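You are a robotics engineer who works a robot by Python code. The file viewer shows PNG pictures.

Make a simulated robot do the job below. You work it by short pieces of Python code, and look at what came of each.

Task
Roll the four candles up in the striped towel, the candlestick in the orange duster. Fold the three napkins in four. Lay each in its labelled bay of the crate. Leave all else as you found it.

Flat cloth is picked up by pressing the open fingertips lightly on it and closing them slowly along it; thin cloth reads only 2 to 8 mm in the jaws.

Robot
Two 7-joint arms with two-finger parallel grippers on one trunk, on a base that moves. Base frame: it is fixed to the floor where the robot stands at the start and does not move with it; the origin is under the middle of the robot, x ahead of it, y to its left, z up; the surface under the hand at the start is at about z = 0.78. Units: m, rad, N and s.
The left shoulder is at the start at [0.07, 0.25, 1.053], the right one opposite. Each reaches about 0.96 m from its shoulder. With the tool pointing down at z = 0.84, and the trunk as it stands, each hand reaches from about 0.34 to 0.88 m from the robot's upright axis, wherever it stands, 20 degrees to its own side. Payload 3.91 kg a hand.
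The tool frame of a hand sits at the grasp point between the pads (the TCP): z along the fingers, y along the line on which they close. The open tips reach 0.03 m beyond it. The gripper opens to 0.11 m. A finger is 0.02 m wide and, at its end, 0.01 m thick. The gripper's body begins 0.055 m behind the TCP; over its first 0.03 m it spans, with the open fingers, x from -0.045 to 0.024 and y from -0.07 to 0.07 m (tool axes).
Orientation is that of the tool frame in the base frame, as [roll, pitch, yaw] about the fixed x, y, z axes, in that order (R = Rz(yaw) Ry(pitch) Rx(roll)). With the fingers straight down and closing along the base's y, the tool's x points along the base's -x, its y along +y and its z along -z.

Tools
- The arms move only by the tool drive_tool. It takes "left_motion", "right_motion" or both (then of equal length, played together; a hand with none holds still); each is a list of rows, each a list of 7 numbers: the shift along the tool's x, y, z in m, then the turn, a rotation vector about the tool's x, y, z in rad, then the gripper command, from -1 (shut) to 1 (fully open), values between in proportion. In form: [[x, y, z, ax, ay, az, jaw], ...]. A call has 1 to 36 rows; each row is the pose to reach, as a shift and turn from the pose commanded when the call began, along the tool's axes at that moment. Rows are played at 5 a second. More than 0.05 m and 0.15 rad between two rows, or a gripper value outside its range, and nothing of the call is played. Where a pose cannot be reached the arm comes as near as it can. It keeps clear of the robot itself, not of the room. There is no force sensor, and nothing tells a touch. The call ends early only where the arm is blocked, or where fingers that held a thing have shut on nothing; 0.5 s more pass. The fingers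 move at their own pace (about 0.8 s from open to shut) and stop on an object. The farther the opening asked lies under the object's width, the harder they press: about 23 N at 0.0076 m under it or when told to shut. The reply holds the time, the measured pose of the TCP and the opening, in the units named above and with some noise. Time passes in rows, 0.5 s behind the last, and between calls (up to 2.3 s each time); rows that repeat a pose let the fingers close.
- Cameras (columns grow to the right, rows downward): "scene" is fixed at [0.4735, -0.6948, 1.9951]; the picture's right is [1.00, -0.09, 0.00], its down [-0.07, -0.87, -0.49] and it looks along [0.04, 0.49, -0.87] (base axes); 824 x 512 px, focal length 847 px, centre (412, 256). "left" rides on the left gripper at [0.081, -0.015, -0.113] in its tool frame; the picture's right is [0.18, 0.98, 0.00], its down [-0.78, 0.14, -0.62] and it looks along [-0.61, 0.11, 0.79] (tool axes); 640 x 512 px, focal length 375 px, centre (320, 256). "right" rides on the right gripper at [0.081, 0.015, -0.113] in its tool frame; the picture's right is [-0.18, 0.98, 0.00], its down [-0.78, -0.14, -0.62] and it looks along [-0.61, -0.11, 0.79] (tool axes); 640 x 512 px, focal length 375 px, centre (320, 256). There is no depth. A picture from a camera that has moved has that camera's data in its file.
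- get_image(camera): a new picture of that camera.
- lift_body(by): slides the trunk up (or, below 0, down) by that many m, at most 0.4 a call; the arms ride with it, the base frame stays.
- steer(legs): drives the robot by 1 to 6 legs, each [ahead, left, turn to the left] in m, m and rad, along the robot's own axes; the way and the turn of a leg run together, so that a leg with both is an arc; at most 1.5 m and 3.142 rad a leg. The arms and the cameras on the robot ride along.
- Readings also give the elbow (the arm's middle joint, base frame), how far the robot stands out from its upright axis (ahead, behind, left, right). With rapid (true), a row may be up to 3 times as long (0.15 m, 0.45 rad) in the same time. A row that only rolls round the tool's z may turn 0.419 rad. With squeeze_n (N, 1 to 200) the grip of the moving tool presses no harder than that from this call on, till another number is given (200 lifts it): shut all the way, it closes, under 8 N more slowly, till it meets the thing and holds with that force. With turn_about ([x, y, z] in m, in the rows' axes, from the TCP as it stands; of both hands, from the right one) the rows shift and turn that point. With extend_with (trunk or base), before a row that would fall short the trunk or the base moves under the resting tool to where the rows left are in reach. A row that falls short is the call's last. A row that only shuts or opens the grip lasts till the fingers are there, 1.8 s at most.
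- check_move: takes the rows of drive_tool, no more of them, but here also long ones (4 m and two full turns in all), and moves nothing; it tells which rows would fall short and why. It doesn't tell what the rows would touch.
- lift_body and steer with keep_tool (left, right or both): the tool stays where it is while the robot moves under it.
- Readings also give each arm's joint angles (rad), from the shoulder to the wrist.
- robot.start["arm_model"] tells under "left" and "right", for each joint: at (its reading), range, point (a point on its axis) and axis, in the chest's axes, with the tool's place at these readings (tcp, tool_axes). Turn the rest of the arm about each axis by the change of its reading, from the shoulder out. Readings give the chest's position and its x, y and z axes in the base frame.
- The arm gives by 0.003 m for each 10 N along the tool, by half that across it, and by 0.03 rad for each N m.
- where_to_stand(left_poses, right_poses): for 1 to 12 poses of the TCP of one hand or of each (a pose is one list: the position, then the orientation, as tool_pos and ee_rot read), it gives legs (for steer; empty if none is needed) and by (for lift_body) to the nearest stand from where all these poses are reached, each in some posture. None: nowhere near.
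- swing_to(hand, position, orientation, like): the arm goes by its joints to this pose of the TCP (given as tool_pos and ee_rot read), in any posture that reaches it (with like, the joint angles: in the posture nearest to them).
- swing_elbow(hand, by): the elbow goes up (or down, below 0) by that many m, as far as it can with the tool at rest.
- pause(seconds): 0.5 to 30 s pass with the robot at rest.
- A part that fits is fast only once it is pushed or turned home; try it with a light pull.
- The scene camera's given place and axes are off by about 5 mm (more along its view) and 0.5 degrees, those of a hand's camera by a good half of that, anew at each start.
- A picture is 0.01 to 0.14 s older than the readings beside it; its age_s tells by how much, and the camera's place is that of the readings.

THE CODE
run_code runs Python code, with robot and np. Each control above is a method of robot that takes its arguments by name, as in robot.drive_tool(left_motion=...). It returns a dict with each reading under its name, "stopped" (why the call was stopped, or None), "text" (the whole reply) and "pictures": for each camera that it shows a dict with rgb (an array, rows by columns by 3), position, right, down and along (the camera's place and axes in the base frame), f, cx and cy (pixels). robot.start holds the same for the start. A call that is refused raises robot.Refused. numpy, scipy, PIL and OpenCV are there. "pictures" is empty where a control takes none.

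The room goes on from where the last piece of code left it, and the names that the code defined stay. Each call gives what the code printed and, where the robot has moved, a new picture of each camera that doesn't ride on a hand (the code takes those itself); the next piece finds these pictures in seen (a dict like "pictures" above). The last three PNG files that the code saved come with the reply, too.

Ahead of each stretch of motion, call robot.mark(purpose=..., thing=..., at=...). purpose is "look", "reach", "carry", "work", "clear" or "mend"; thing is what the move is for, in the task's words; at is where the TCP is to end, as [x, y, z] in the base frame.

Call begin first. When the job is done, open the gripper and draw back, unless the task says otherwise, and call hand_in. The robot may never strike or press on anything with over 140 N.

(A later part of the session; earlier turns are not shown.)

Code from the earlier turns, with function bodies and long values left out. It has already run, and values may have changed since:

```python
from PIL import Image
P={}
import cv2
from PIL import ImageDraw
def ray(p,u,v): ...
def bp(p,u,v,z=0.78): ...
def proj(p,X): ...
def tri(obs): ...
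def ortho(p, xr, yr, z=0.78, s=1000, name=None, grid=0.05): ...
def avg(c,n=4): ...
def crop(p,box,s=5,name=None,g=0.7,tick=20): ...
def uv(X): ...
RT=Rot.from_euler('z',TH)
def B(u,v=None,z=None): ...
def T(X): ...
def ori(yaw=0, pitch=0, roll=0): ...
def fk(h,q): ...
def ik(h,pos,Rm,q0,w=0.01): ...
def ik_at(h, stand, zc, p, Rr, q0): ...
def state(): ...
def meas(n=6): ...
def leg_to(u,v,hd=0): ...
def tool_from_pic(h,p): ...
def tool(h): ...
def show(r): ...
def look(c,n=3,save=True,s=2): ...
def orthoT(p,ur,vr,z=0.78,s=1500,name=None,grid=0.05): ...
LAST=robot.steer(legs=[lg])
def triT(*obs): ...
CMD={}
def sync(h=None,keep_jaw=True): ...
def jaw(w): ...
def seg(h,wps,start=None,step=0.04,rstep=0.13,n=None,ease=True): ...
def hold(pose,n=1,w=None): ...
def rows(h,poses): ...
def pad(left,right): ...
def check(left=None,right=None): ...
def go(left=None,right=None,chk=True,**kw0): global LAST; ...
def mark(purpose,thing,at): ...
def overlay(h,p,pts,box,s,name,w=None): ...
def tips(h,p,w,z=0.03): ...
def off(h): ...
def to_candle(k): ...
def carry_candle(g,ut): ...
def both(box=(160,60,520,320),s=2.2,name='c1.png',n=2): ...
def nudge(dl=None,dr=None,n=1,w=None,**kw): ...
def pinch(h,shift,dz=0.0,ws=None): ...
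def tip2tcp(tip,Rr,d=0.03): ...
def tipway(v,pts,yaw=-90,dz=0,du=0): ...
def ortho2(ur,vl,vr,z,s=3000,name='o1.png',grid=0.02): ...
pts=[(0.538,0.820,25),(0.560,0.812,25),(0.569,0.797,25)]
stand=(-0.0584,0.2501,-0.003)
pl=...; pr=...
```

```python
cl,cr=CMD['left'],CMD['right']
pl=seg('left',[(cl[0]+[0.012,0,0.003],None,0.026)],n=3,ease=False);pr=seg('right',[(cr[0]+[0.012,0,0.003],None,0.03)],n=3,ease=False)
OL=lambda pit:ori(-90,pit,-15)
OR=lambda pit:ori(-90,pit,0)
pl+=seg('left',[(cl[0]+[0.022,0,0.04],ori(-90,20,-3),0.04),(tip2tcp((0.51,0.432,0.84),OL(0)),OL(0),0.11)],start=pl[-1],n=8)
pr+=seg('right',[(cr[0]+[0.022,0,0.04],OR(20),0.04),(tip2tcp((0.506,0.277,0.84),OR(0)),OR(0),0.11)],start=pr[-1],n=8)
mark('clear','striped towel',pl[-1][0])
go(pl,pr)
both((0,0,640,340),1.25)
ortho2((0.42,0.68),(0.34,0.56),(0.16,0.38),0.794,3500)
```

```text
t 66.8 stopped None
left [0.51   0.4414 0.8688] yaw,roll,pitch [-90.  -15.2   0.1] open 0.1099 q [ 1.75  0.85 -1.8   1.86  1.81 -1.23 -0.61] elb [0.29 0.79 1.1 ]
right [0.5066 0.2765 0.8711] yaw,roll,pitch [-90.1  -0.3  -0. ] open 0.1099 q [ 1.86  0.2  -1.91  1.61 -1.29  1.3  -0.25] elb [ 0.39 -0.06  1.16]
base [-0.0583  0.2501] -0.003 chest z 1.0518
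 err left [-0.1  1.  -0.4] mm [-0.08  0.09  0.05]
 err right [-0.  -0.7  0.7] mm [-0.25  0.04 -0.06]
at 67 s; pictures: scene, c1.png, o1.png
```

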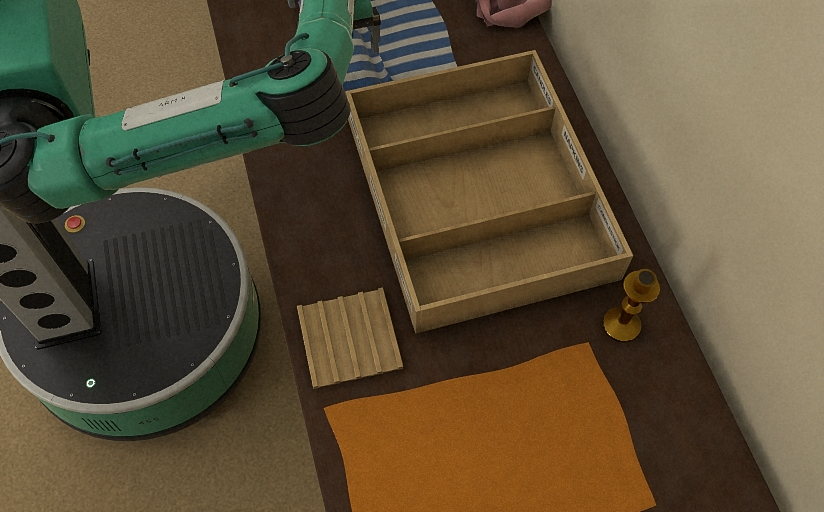

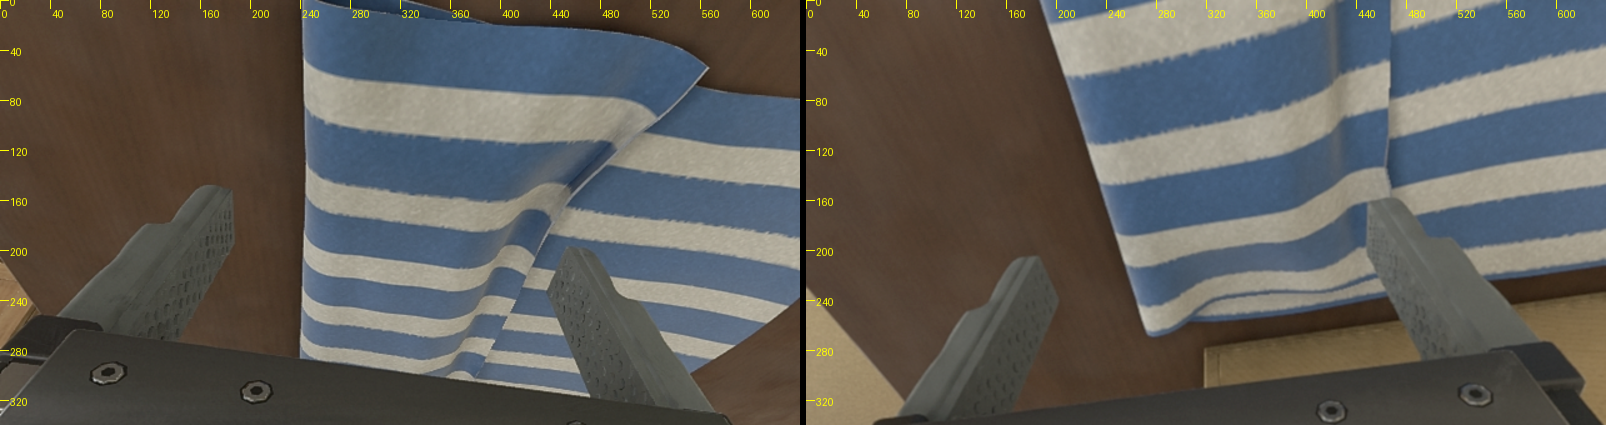

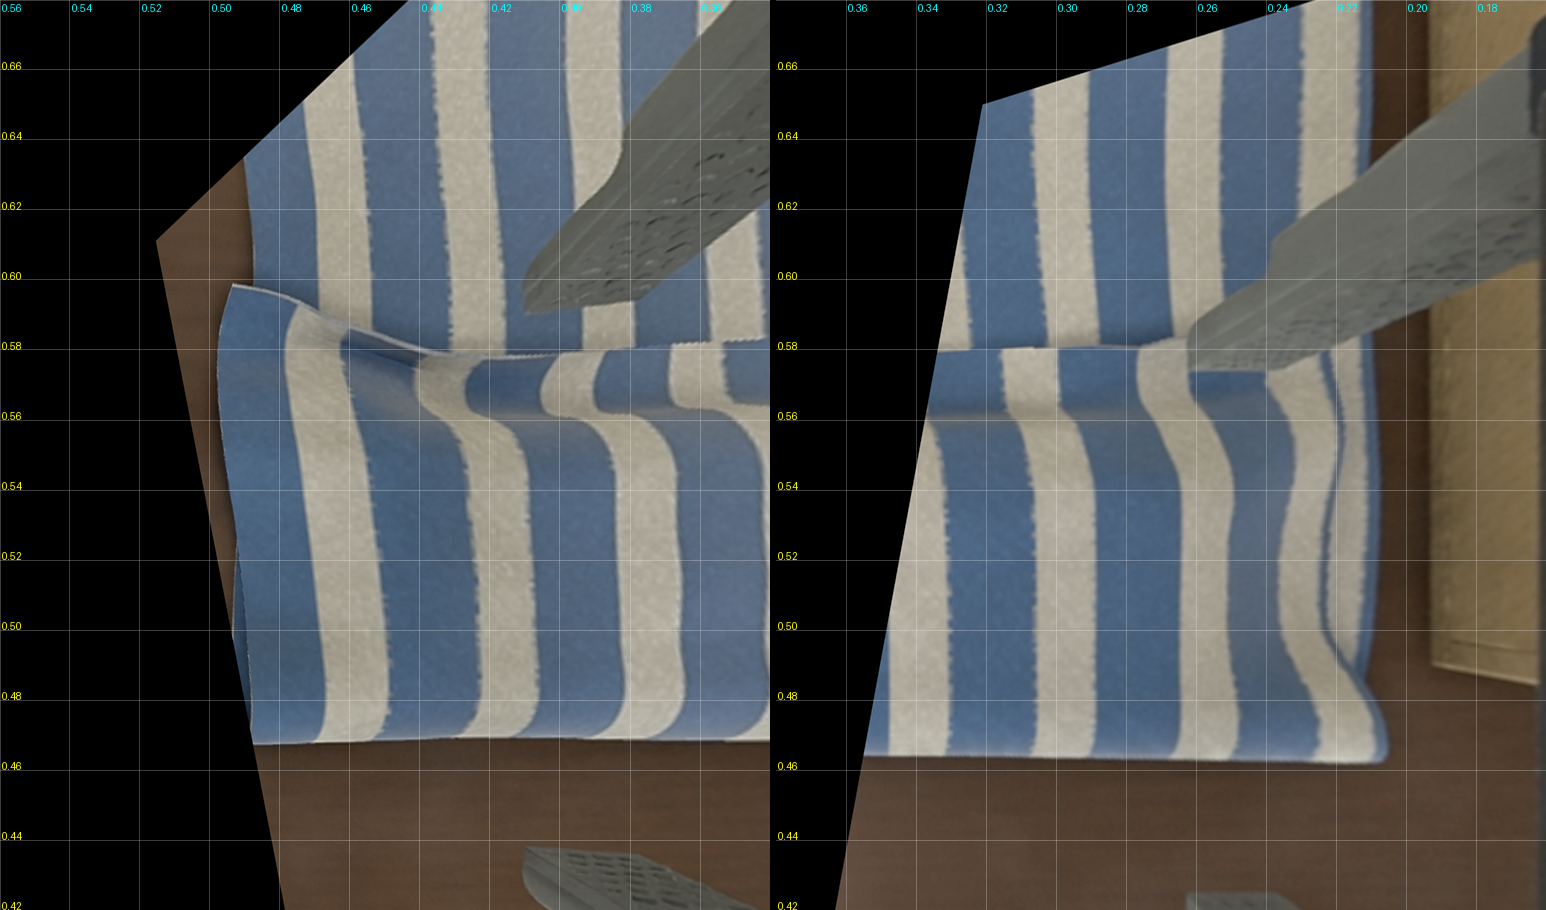

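```python
sync()
pl=seg('left',[(tip2tcp((0.514,0.430,0.789),OL(0)),OL(0))],n=5)
pr=seg('right',[(tip2tcp((0.510,0.277,0.7865),OR(0)),OR(0))],n=5)
mark('reach','candles in striped towel',pl[-1][0])
go(pl,pr)
both((0,0,640,340),1.25,'c1.png')
def squeeze(h,ws,du):
    p0,R_,w0=CMD[h];return [[p0+np.array([d,0,0]),R_,w] for w,d in zip(ws,du)]
ws=[0.10,0.09,0.08,0.07,0.06,0.05,0.04,0.03,0.03];du=[0,0,-0.004,-0.009,-0.014,-0.019,-0.021,-0.021,-0.021]
mark('work','candles in striped towel',CMD['left'][0]+[-0.021,0,0])
go(squeeze('left',ws,du),squeeze('right',ws,du),squeeze_n=20)
both((0,0,640,340),1.25,'c2.png')
```

```text
t 68.3 stopped None
left [0.5144 0.4387 0.818 ] yaw,roll,pitch [-90.  -15.2   0.1] open 0.1099 q [ 1.66  0.84 -1.82  1.84  1.74 -1.16 -0.62] elb [0.3  0.78 1.07]
right [0.5101 0.2783 0.8174] yaw,roll,pitch [-90.1  -0.   -0.4] open 0.1099 q [ 1.78  0.19 -1.95  1.59 -1.37  1.23 -0.24] elb [ 0.4  -0.06  1.13]
base [-0.0584  0.2501] -0.003 chest z 1.0518
 err left [ 0.3  0.2 -0.2] mm [-0.09  0.11  0.03]
 err right [-0.6  0.8  0.3] mm [ 0.06 -0.37 -0.06]
t 71.1 stopped None
left [0.4934 0.4383 0.8188] yaw,roll,pitch [-90.1 -15.1  -0.2] open 0.0394 q [ 1.68  0.86 -1.84  1.91  1.72 -1.14 -0.57] elb [0.29 0.79 1.08]
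right [0.4902 0.2784 0.8185] yaw,roll,pitch [-90.1  -0.1  -0.5] open 0.0403 q [ 1.79  0.2  -1.95  1.66 -1.38  1.22 -0.18] elb [ 0.4  -0.06  1.13]
base [-0.0584  0.2501] -0.003 chest z 1.0524
 err left [ 0.3 -0.2  0.7] mm [-0.01 -0.15 -0.05]
 err right [0.3 0.9 1.4] mm [ 0.01 -0.46 -0.  ]
at 71 s; pictures: scene, c1.png, c2.png
```

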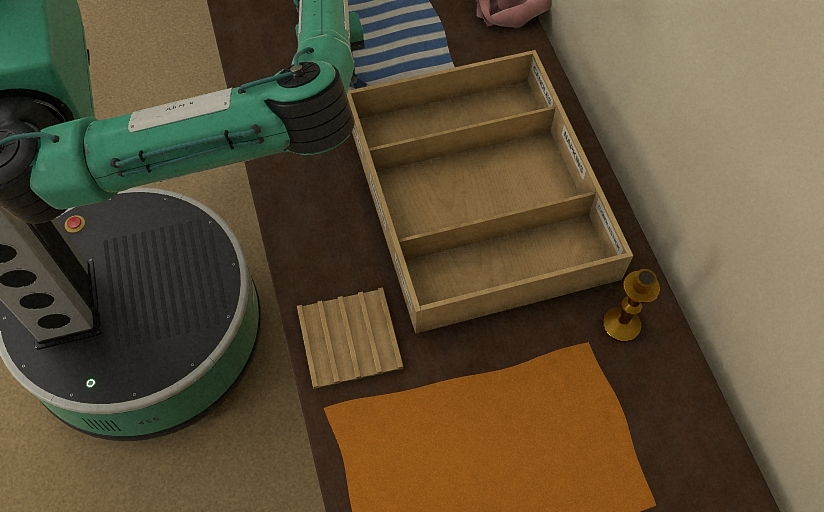

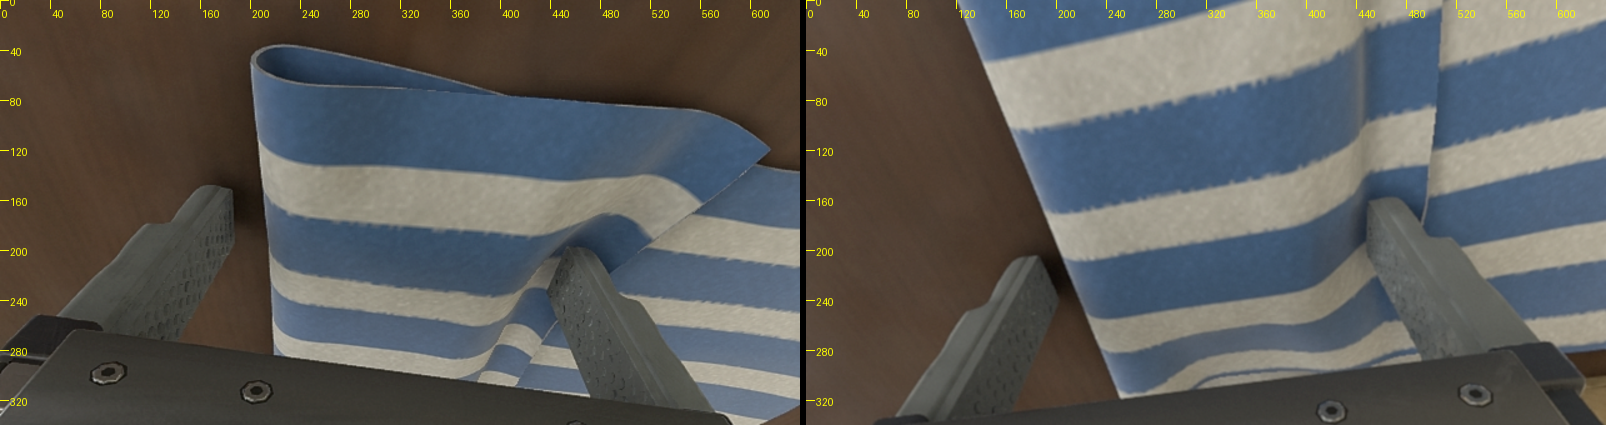

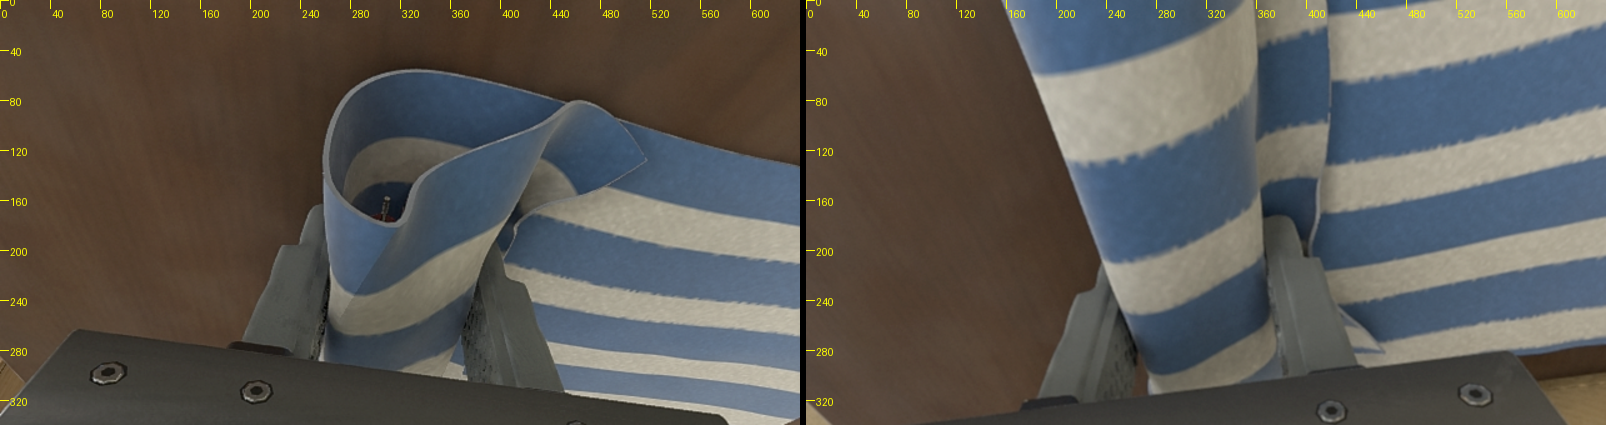

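```python
VV={'left':0.430,'right':0.277};OO={'left':OL,'right':OR};DU={'left':0.002,'right':-0.002};DZ={'left':0.002,'right':0.0}
def bpose(h,cu,cz,pit,back=0.0,side=0.0,depth=0.0205):
    # bundle centre (cu,cz); fingertip plane lies `depth` beyond it; back: withdrawn along the tool; side: shift along closing line (+ = front)
    a=np.radians(pit);zt=np.array([-np.sin(a),0,-np.cos(a)]);yt=np.array([np.cos(a),0,-np.sin(a)])
    tip=np.array([cu+DU[h],VV[h],cz+DZ[h]])+zt*(depth-back)+yt*side
    return tip2tcp(tip,OO[h](pit)),OO[h](pit)
def bpath(h,keys,n=None,start=None,**kw):
    return seg(h,[bpose(h,*k[:3],**(k[3] if len(k)>3 else {}))+((k[4],) if len(k)>4 else ()) for k in keys],n=n,start=start,**kw)
print(bpose('left',0.491,0.807,0)[0],CMD['left'][0],bpose('right',0.491,0.807,0)[0],CMD['right'][0])
keys=[(0.485,0.815,12),(0.474,0.821,30),(0.462,0.825,48),(0.45,0.827,65)]
pl=bpath('left',keys,12);pr=bpath('right',keys,12)
mark('work','candles in striped towel',pl[-1][0])
go(pl,pr)
both((0,0,640,340),1.25,'c1.png')
```

```text
[0.493  0.4378 0.8175] [0.493  0.4378 0.818 ] [0.489  0.277  0.8165] [0.489  0.277  0.8165]
time: 73.0
left_tool_pos: [0.3805, 0.5208, 0.8322]
left_ee_rot: [-2.349, 0.19, 1.948]
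left_opening: 0.0293
left_joint angles: [1.58, 0.684, -1.817, 1.503, 2.332, -1.669, -0.703]
left_elbow: [0.1889, 0.787, 1.0548]
right_tool_pos: [0.4081, 0.3633, 0.8322]
right_ee_rot: [-2.372, -0.004, 1.763]
right_opening: 0.0302
right_joint angles: [1.58, 0.126, -1.82, 1.223, -0.806, 1.719, -0.518]
right_elbow: [0.4091, 0.0472, 1.0551]
left joints allow a turn about the tool's z of: [2.443, -4.014]
right joints allow a turn about the tool's z of: [3.84, -2.618]
trunk travel left (down, up): [-0.492, 0.448]
robot x, y, heading: [-0.1055, 0.2342, 0.191]
stands out: [0.73, 0.29, 0.57, 0.36]
chest position: [-0.0991, 0.2364, 1.0563]
chest axes: [[0.982, 0.1886, -0.0054], [-0.1886, 0.9821, -0.0009], [0.0051, 0.0019, 1.0]]
stopped in row 9 (left hand): the held thing left the tool; the commanded pose is now the measured one
t 73.0 stopped stopped in row 9 (left hand): the held thing left the tool; the commanded pose is now the measured one
left [0.4738 0.4377 0.8322] yaw,roll,pitch [-90.3 -15.1  44.4] open 0.0293 q [ 1.58  0.68 -1.82  1.5   2.33 -1.67 -0.7 ] elb [0.34 0.74 1.05]
right [0.4705 0.2778 0.8322] yaw,roll,pitch [-89.9   0.2  44.1] open 0.0302 q [ 1.58  0.13 -1.82  1.22 -0.81  1.72 -0.52] elb [ 0.41 -0.03  1.06]
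base [-0.0584  0.2501] -0.003 chest z 1.0563
Traceback (most recent call last):
  File "code32", line 14, in <module>
    go(pl,pr)
    ~~^^^^^^^
  File "code12", line 58, in go
    print(LAST['text']);show(LAST);raise RuntimeError('stopped: '+str(LAST['stopped']))
                                   ^^^^^^^^^^^^^^^^^^^^^^^^^^^^^^^^^^^^^^^^^^^^^^^^^^^^
RuntimeError: stopped: stopped in row 9 (left hand): the held thing left the tool; the commanded pose is now the measured one
at 73 s; pictures: scene
```

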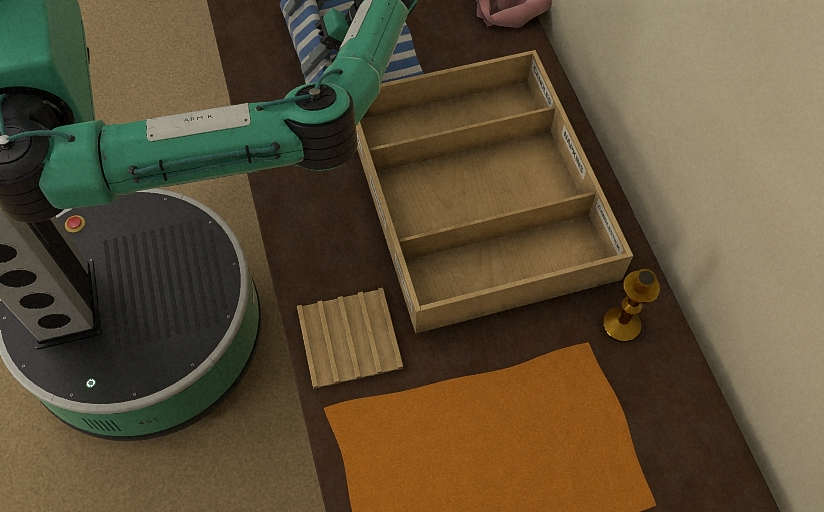

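```python
sync();CMD['left'][2]=CMD['right'][2]=0.03
look('left');look('right')
crop(look('scene',3,False),(240,0,480,130),5,'c1.png')
```

```text
at 74 s; pictures: left.png, right.png, c1.png
```

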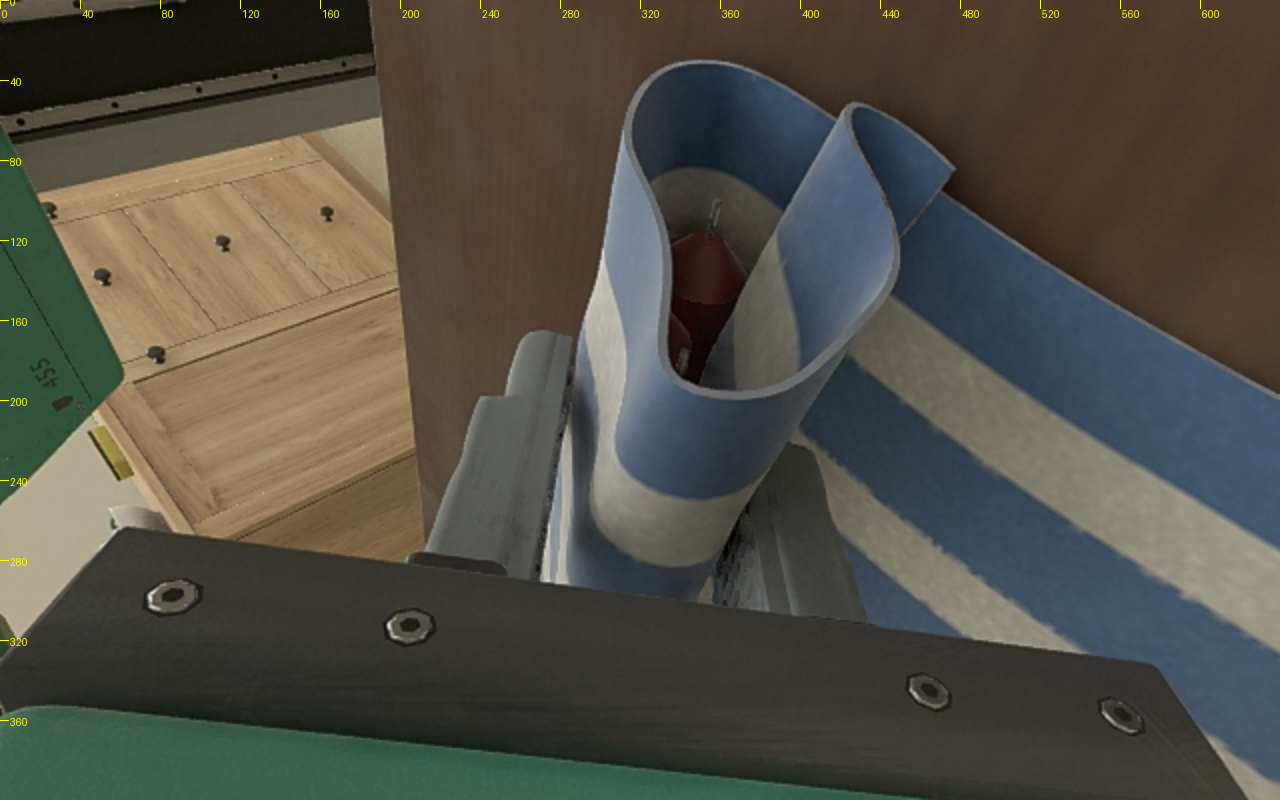

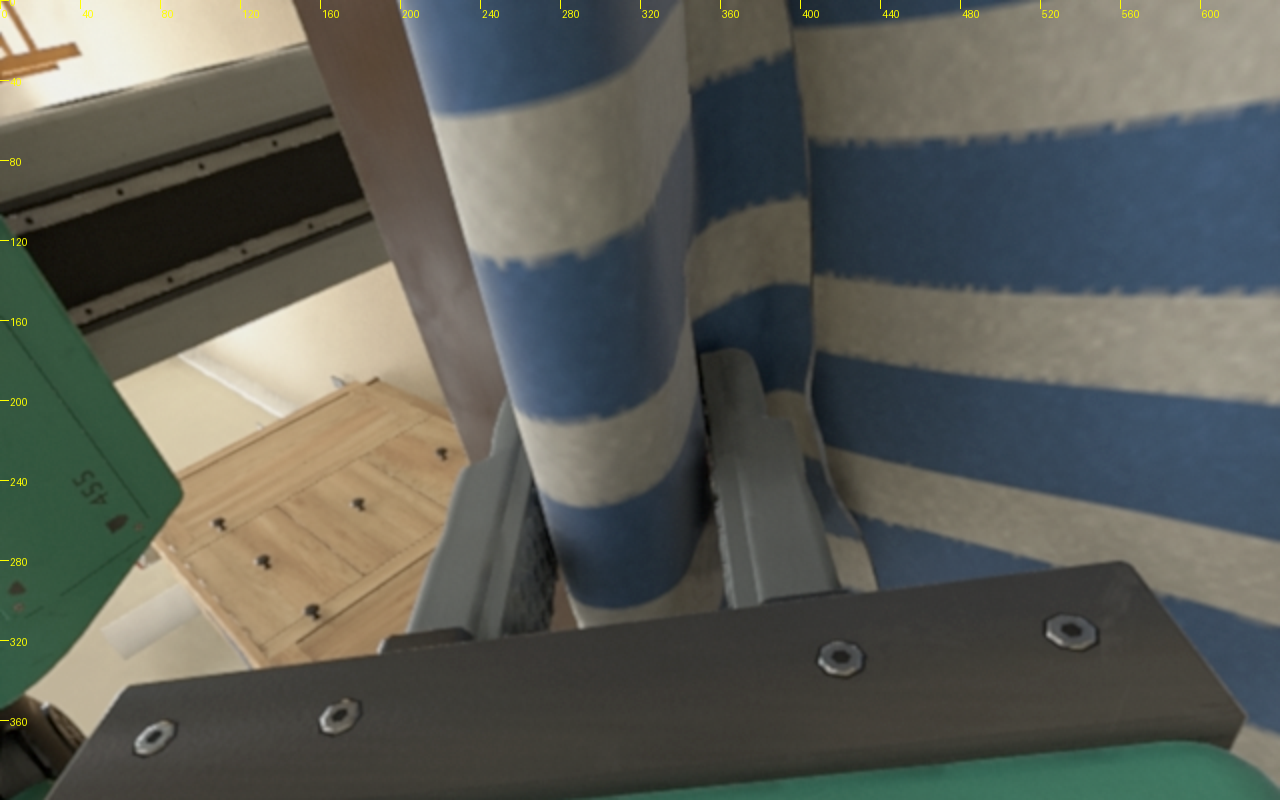

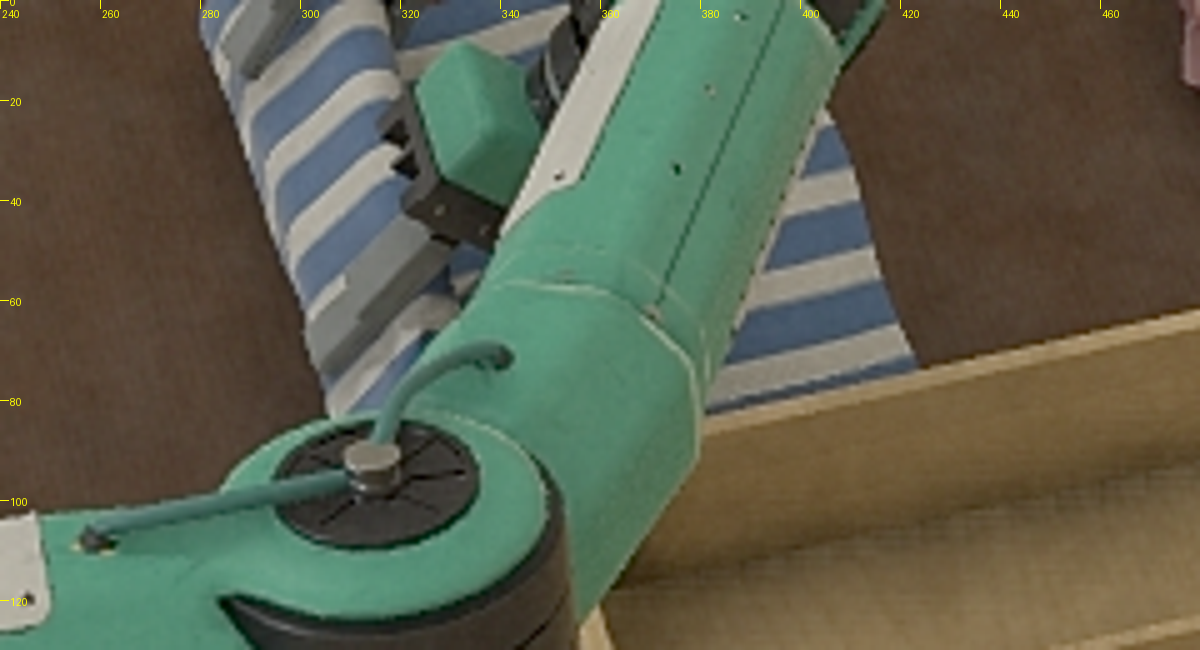

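```python
def bpv(p,x,y,v):
    o,d=ray(p,x,y);o=T(o);d=T(d);return o+d*(v-o[1])/d[1]
def section(p,v,ur,zr,s=5000,name='o1.png',grid=0.01):
    H=int((zr[1]-zr[0])*s);W=int((ur[1]-ur[0])*s)
    Z,U=np.meshgrid(zr[1]-np.arange(H)/s,ur[0]+np.arange(W)/s,indexing='ij')
    Q=RT.apply(np.stack([U,np.full_like(U,v),Z],-1).reshape(-1,3)).reshape(H,W,3)
    q=proj(p,Q).astype(np.float32)
    im=cv2.remap(p['rgb'],q[...,0]-.5,q[...,1]-.5,cv2.INTER_CUBIC);im=np.clip(255*(im/255.)**0.65,0,255).astype(np.uint8)
    I=Image.fromarray(im);d=ImageDraw.Draw(I,'RGBA')
    for x in np.arange(ur[0],ur[1],grid):d.line([(x-ur[0])*s,0,(x-ur[0])*s,H],fill=(255,255,255,50));d.text(((x-ur[0])*s+2,2),f'{x:.2f}',fill=(255,255,0))
    for z in np.arange(zr[0],zr[1],grid):d.line([0,(zr[1]-z)*s,W,(zr[1]-z)*s],fill=(255,255,255,50));d.text((2,(zr[1]-z)*s-10),f'{z:.2f}',fill=(0,255,255))
    I.save(name)
pL=P['left'];print(T(pL['position']))
for px in [(357,112),(341,183)]:print([bpv(pL,*px,v) for v in (0.447,0.452)])
section(pL,0.494,(0.40,0.56),(0.76,0.89),7000)
crop(pL,(300,60,420,210),7,'c1.png',g=0.5)
```

```text
[0.5239 0.545  0.9051]
[array([0.4291, 0.447 , 0.7692]), array([0.434 , 0.452 , 0.7761])]
[array([0.4601, 0.447 , 0.811 ]), array([0.4633, 0.452 , 0.8158])]
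at 74 s; pictures: o1.png, c1.png
```

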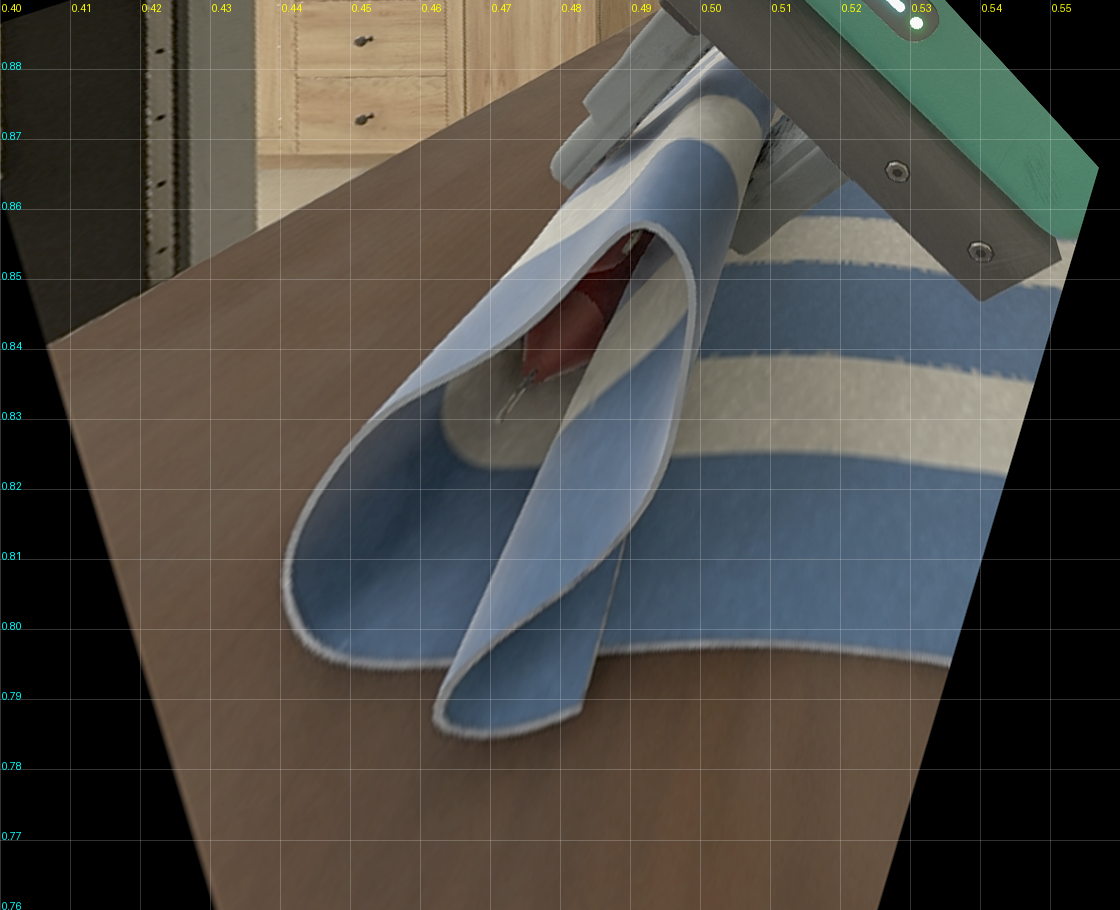

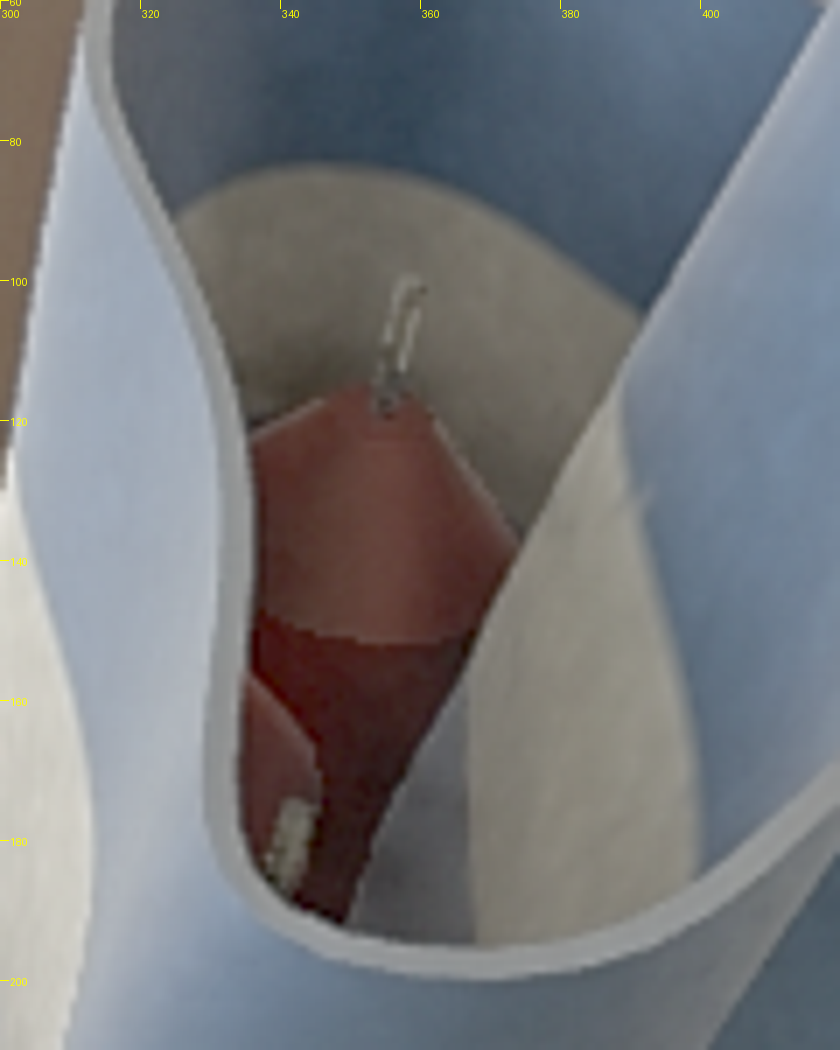

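```python
pl=seg('left',[((0.483,0.4377,0.8265),OL(60),0.028)],n=4);pr=seg('right',[((0.480,0.2778,0.824),OR(60),0.028)],n=4)
mark('work','candles in striped towel',pl[-1][0])
go(pl,pr)
both((0,0,640,340),1.25,'c1.png')
pr=seg('right',[((0.484,0.2778,0.829),None,0.04)],n=2,ease=False)
pr+=seg('right',[((0.535,0.2778,0.84),OR(55),0.045),((0.535,0.2778,0.885),OR(30),0.08),((0.48,0.2778,0.895),OR(0),0.105)],start=pr[-1],step=0.025)
mark('reach','candles in striped towel',pr[-1][0])
go(right=pr)
both((0,0,640,340),1.25,'c2.png')
orthoT(P['right'],(0.38,0.66),(0.16,0.38),z=0.795,s=3500,name='o1.png',grid=0.02)
```

```text
t 74.9 stopped None
left [0.4826 0.4385 0.8271] yaw,roll,pitch [-90.3 -15.   60.1] open 0.0278 q [ 1.5   0.59 -1.82  1.3   2.48 -1.88 -0.7 ] elb [0.36 0.7  1.03]
right [0.4808 0.2782 0.8255] yaw,roll,pitch [-90.1  -0.1  60.2] open 0.029 q [ 1.48  0.04 -1.8   0.96 -0.67  1.96 -0.58] elb [0.41 0.   1.01]
base [-0.0584  0.2501] -0.003 chest z 1.0563
 err left [-0.4  0.   0.3] mm [-0.14  0.01 -0.15]
 err right [ 0.4 -0.1  1.2] mm [0.05 0.21 0.18]
t 78.3 stopped None
left [0.4828 0.4385 0.8271] yaw,roll,pitch [-90.3 -15.   60.1] open 0.0278 q [ 1.5   0.59 -1.82  1.3   2.48 -1.88 -0.7 ] elb [0.36 0.7  1.03]
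right [0.4803 0.2773 0.8949] yaw,roll,pitch [-90.1   0.1  -0.4] open 0.105 q [ 2.05  0.16 -2.06  1.7  -1.12  1.15 -0.25] elb [ 0.37 -0.05  1.23]
base [-0.0584  0.2501] -0.003 chest z 1.0556
 err left [-0.2  0.   0.1] mm [-0.13 -0.   -0.14]
 err right [-0.2 -0.7 -0.6] mm [ 0.16 -0.34 -0.07]
at 78 s; pictures: scene, c1.png, c2.png, o1.png
```

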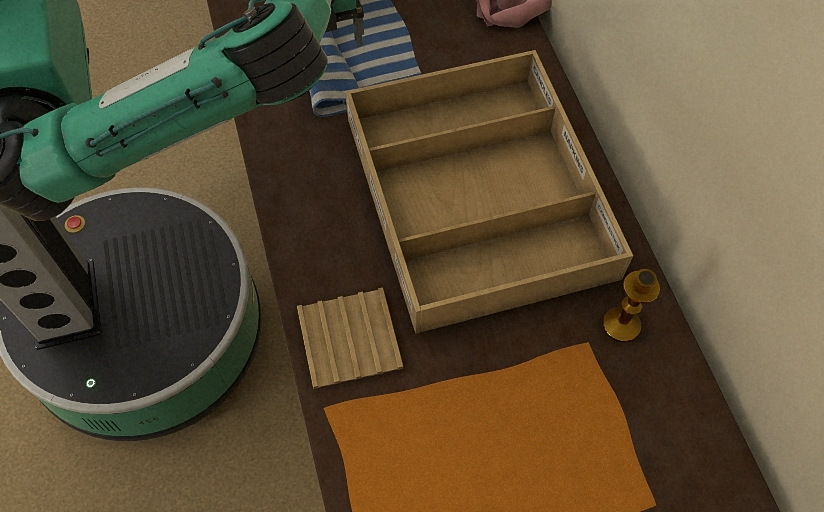

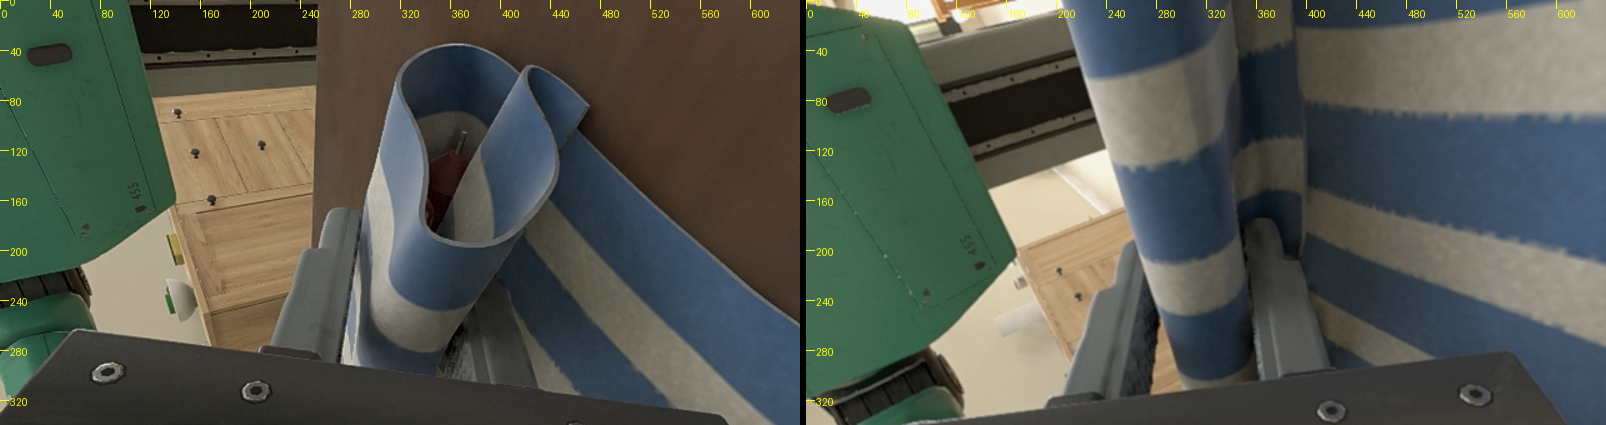

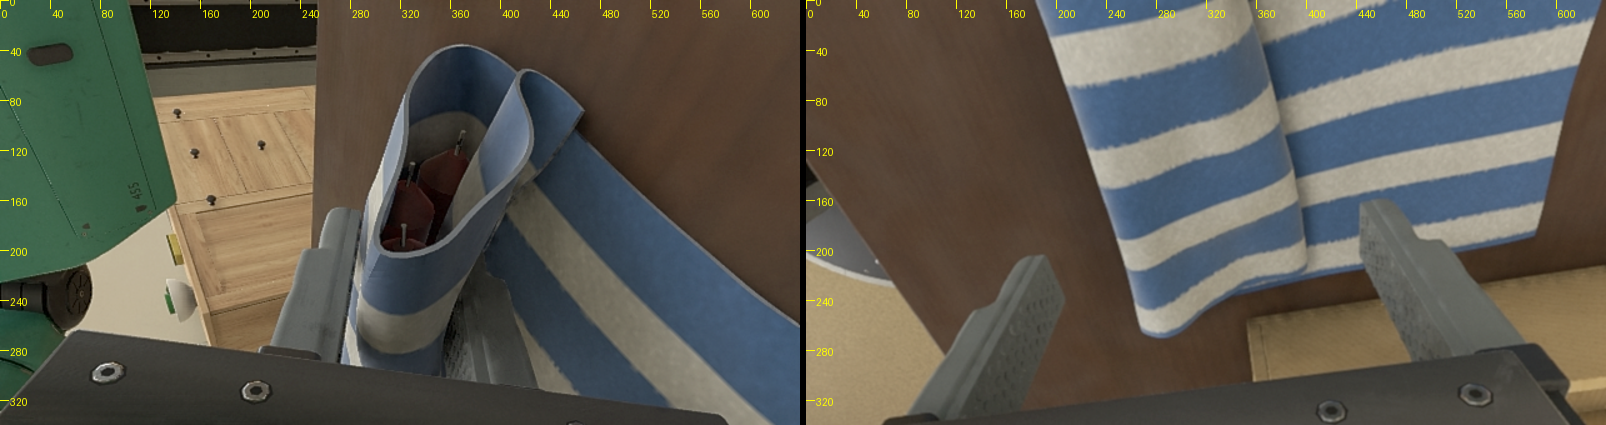

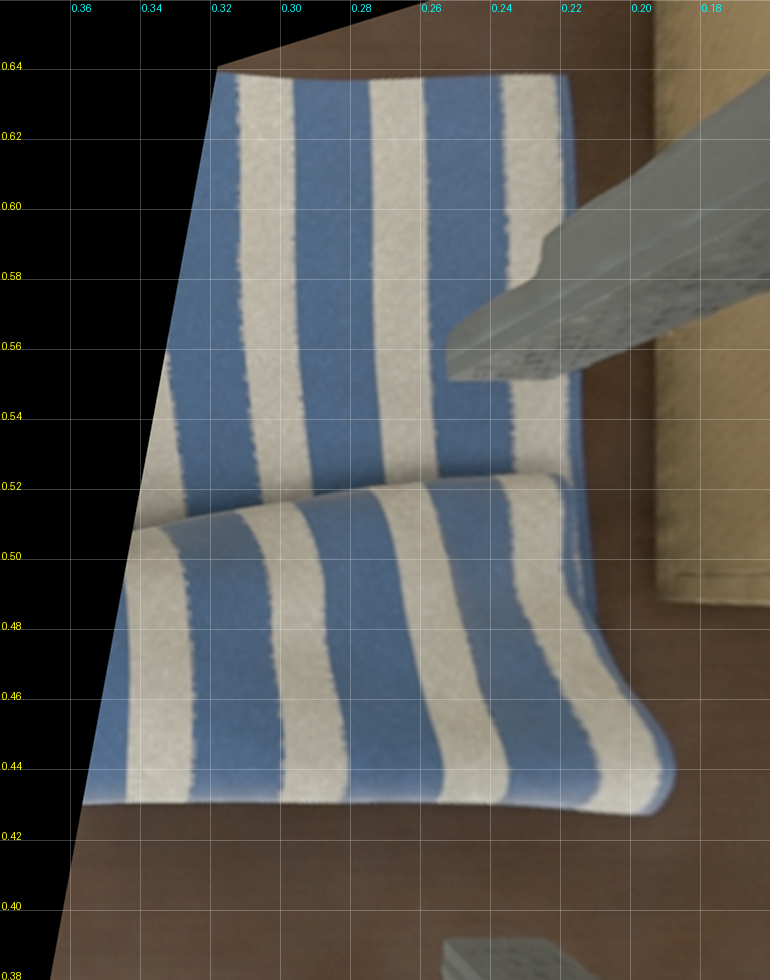

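```python
pr=seg('right',[(tip2tcp((0.4745,0.28,0.7865),OR(0)),OR(0),0.105)],n=5)
cl=CMD['left']
pl=hold(cl,3)+seg('left',[(cl[0]+[0.004,0,0.005],None,0.04)],n=2,ease=False)
pl+=seg('left',[((0.54,0.4377,0.842),OL(55),0.045),((0.54,0.4377,0.885),OL(30),0.08),((0.482,0.44,0.885),OL(0),0.11)],start=pl[-1],step=0.025)
mark('reach','candles in striped towel',pl[-1][0])
go(pl,pr)
both((0,0,640,340),1.25,'c2.png')
ortho2((0.38,0.66),(0.32,0.54),(0.16,0.38),0.795,3500)
```

```text
t 82.4 stopped None
left [0.4819 0.4414 0.8854] yaw,roll,pitch [-90.3 -15.3   0.2] open 0.1096 q [ 1.79  0.89 -1.81  1.96  1.82 -1.23 -0.56] elb [0.28 0.8  1.11]
right [0.4744 0.2802 0.8171] yaw,roll,pitch [-90.1  -0.   -0.1] open 0.105 q [ 1.94  0.12 -2.14  1.7  -1.22  1.03 -0.2 ] elb [ 0.39 -0.03  1.19]
base [-0.0584  0.2501] -0.003 chest z 1.0564
 err left [-0.3  0.4  0.2] mm [-0.19  0.1  -0.26]
 err right [-0.6 -0.3  0.1] mm [ 0.09 -0.05  0.01]
at 82 s; pictures: scene, c2.png, o1.png
```

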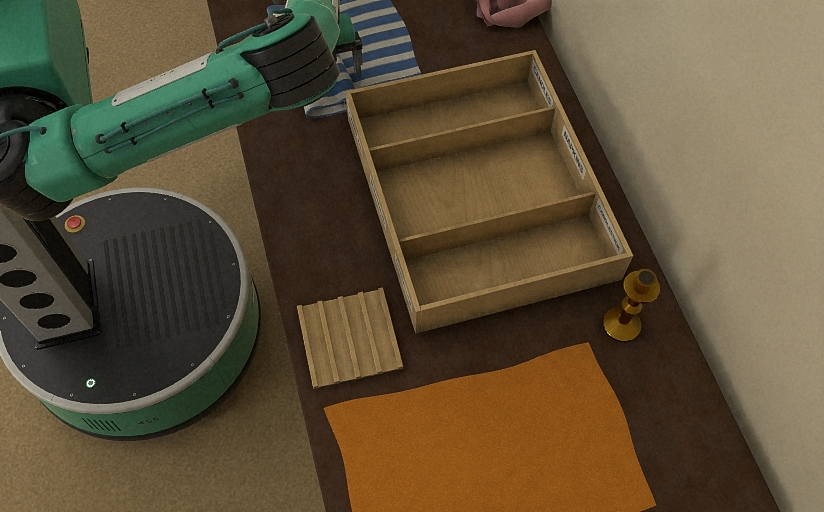

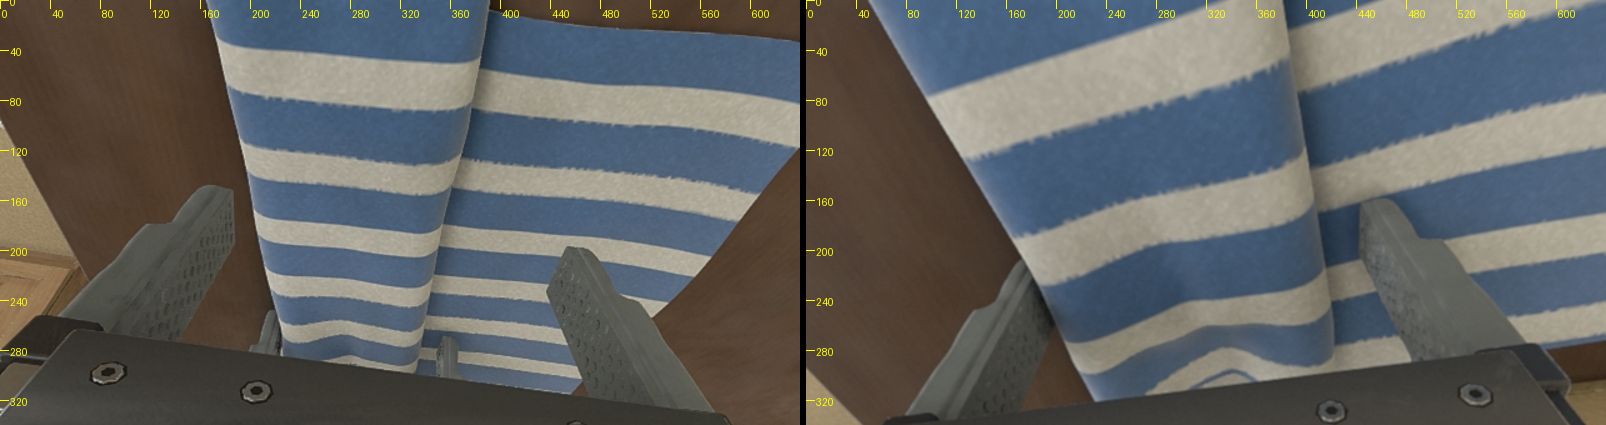

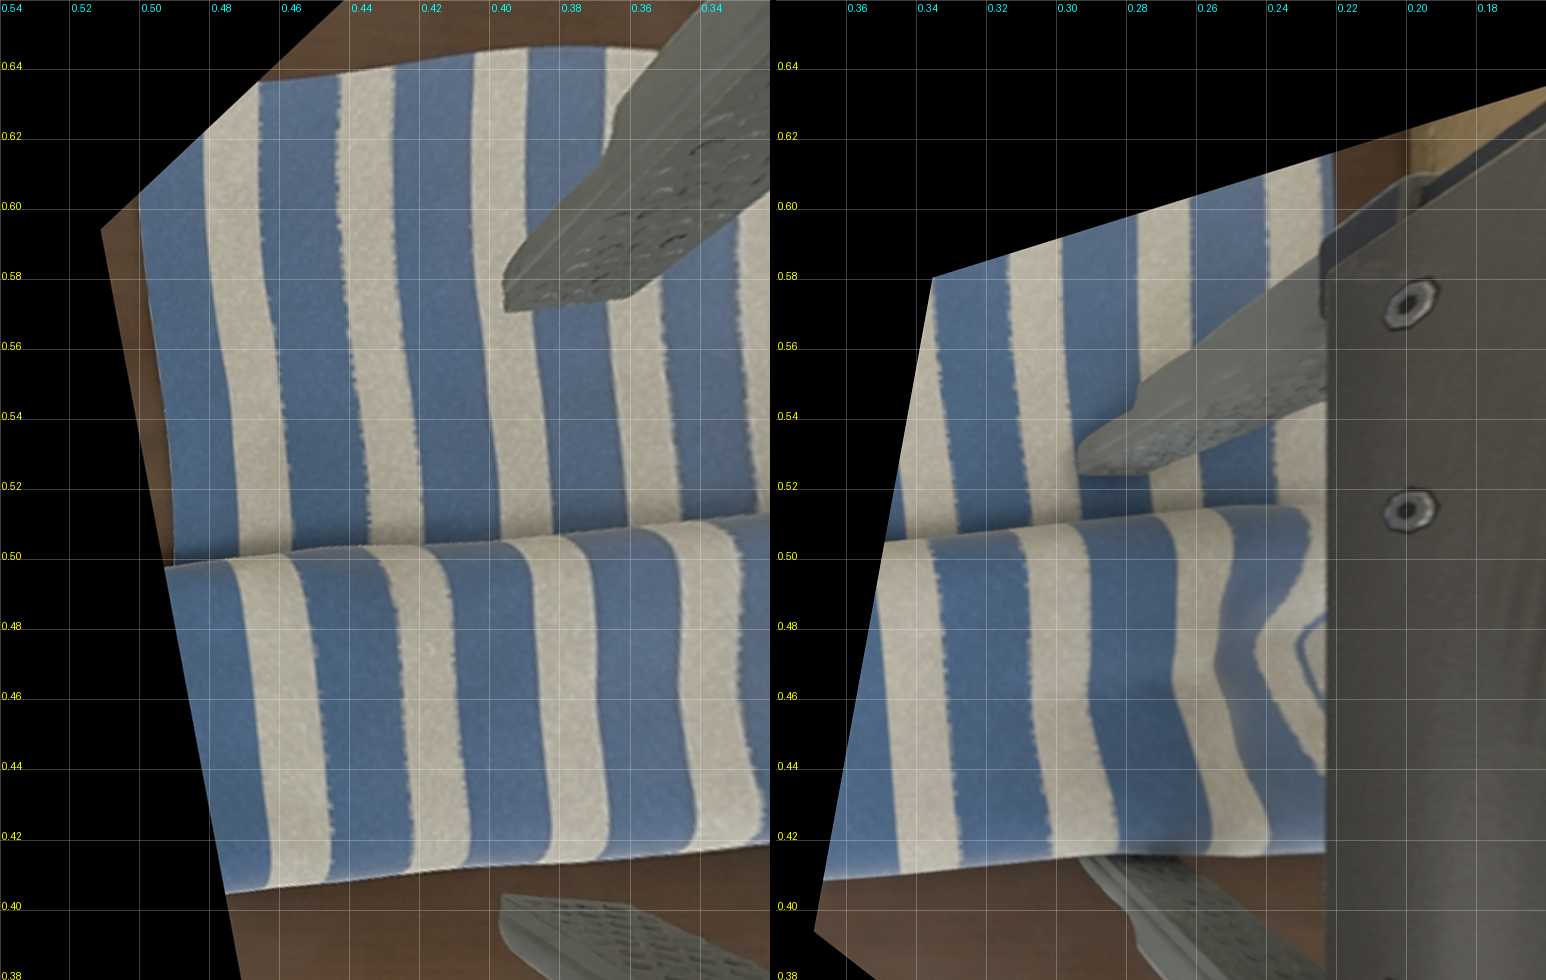

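```python
pl=seg('left',[(tip2tcp((0.458,0.430,0.83),OL(0)),OL(0)),(tip2tcp((0.456,0.430,0.789),OL(0)),OL(0))],n=6)
mark('reach','candles in striped towel',pl[-1][0])
pr=hold(CMD['right'],6)
l0,r0=pl[-1],pr[-1]
for w,ul,ur in [(0.098,0.459,0.470),(0.088,0.462,0.464),(0.078,0.460,0.459),(0.068,0.457,0.454),(0.058,0.452,0.449),(0.049,0.448,0.4445),(0.041,0.445,0.441),(0.041,0.445,0.441)]:
    pl.append([np.array([ul,l0[0][1],l0[0][2]]),l0[1],w]);pr.append([np.array([ur,r0[0][1],r0[0][2]]),r0[1],w])
go(pl,pr)
both((0,0,640,340),1.25,'c2.png')
section(P['left'],0.49,(0.38,0.54),(0.76,0.89),6000)
```

```text
t 85.7 stopped None
left [0.4435 0.4392 0.8186] yaw,roll,pitch [-90.1 -15.1   0.2] open 0.0435 q [ 1.7   0.93 -1.87  2.07  1.66 -1.12 -0.48] elb [0.27 0.81 1.08]
right [0.4408 0.2806 0.817 ] yaw,roll,pitch [-90.   -0.1  -0. ] open 0.0435 q [ 1.97  0.12 -2.14  1.8  -1.25  1.01 -0.11] elb [ 0.38 -0.03  1.2 ]
base [-0.0584  0.2501] -0.003 chest z 1.0559
 err left [-1.6  0.8  0.3] mm [-0.01  0.19 -0.1 ]
 err right [-0.8  0.1 -0. ] mm [0.02 0.06 0.02]
at 86 s; pictures: scene, c2.png, o1.png
```

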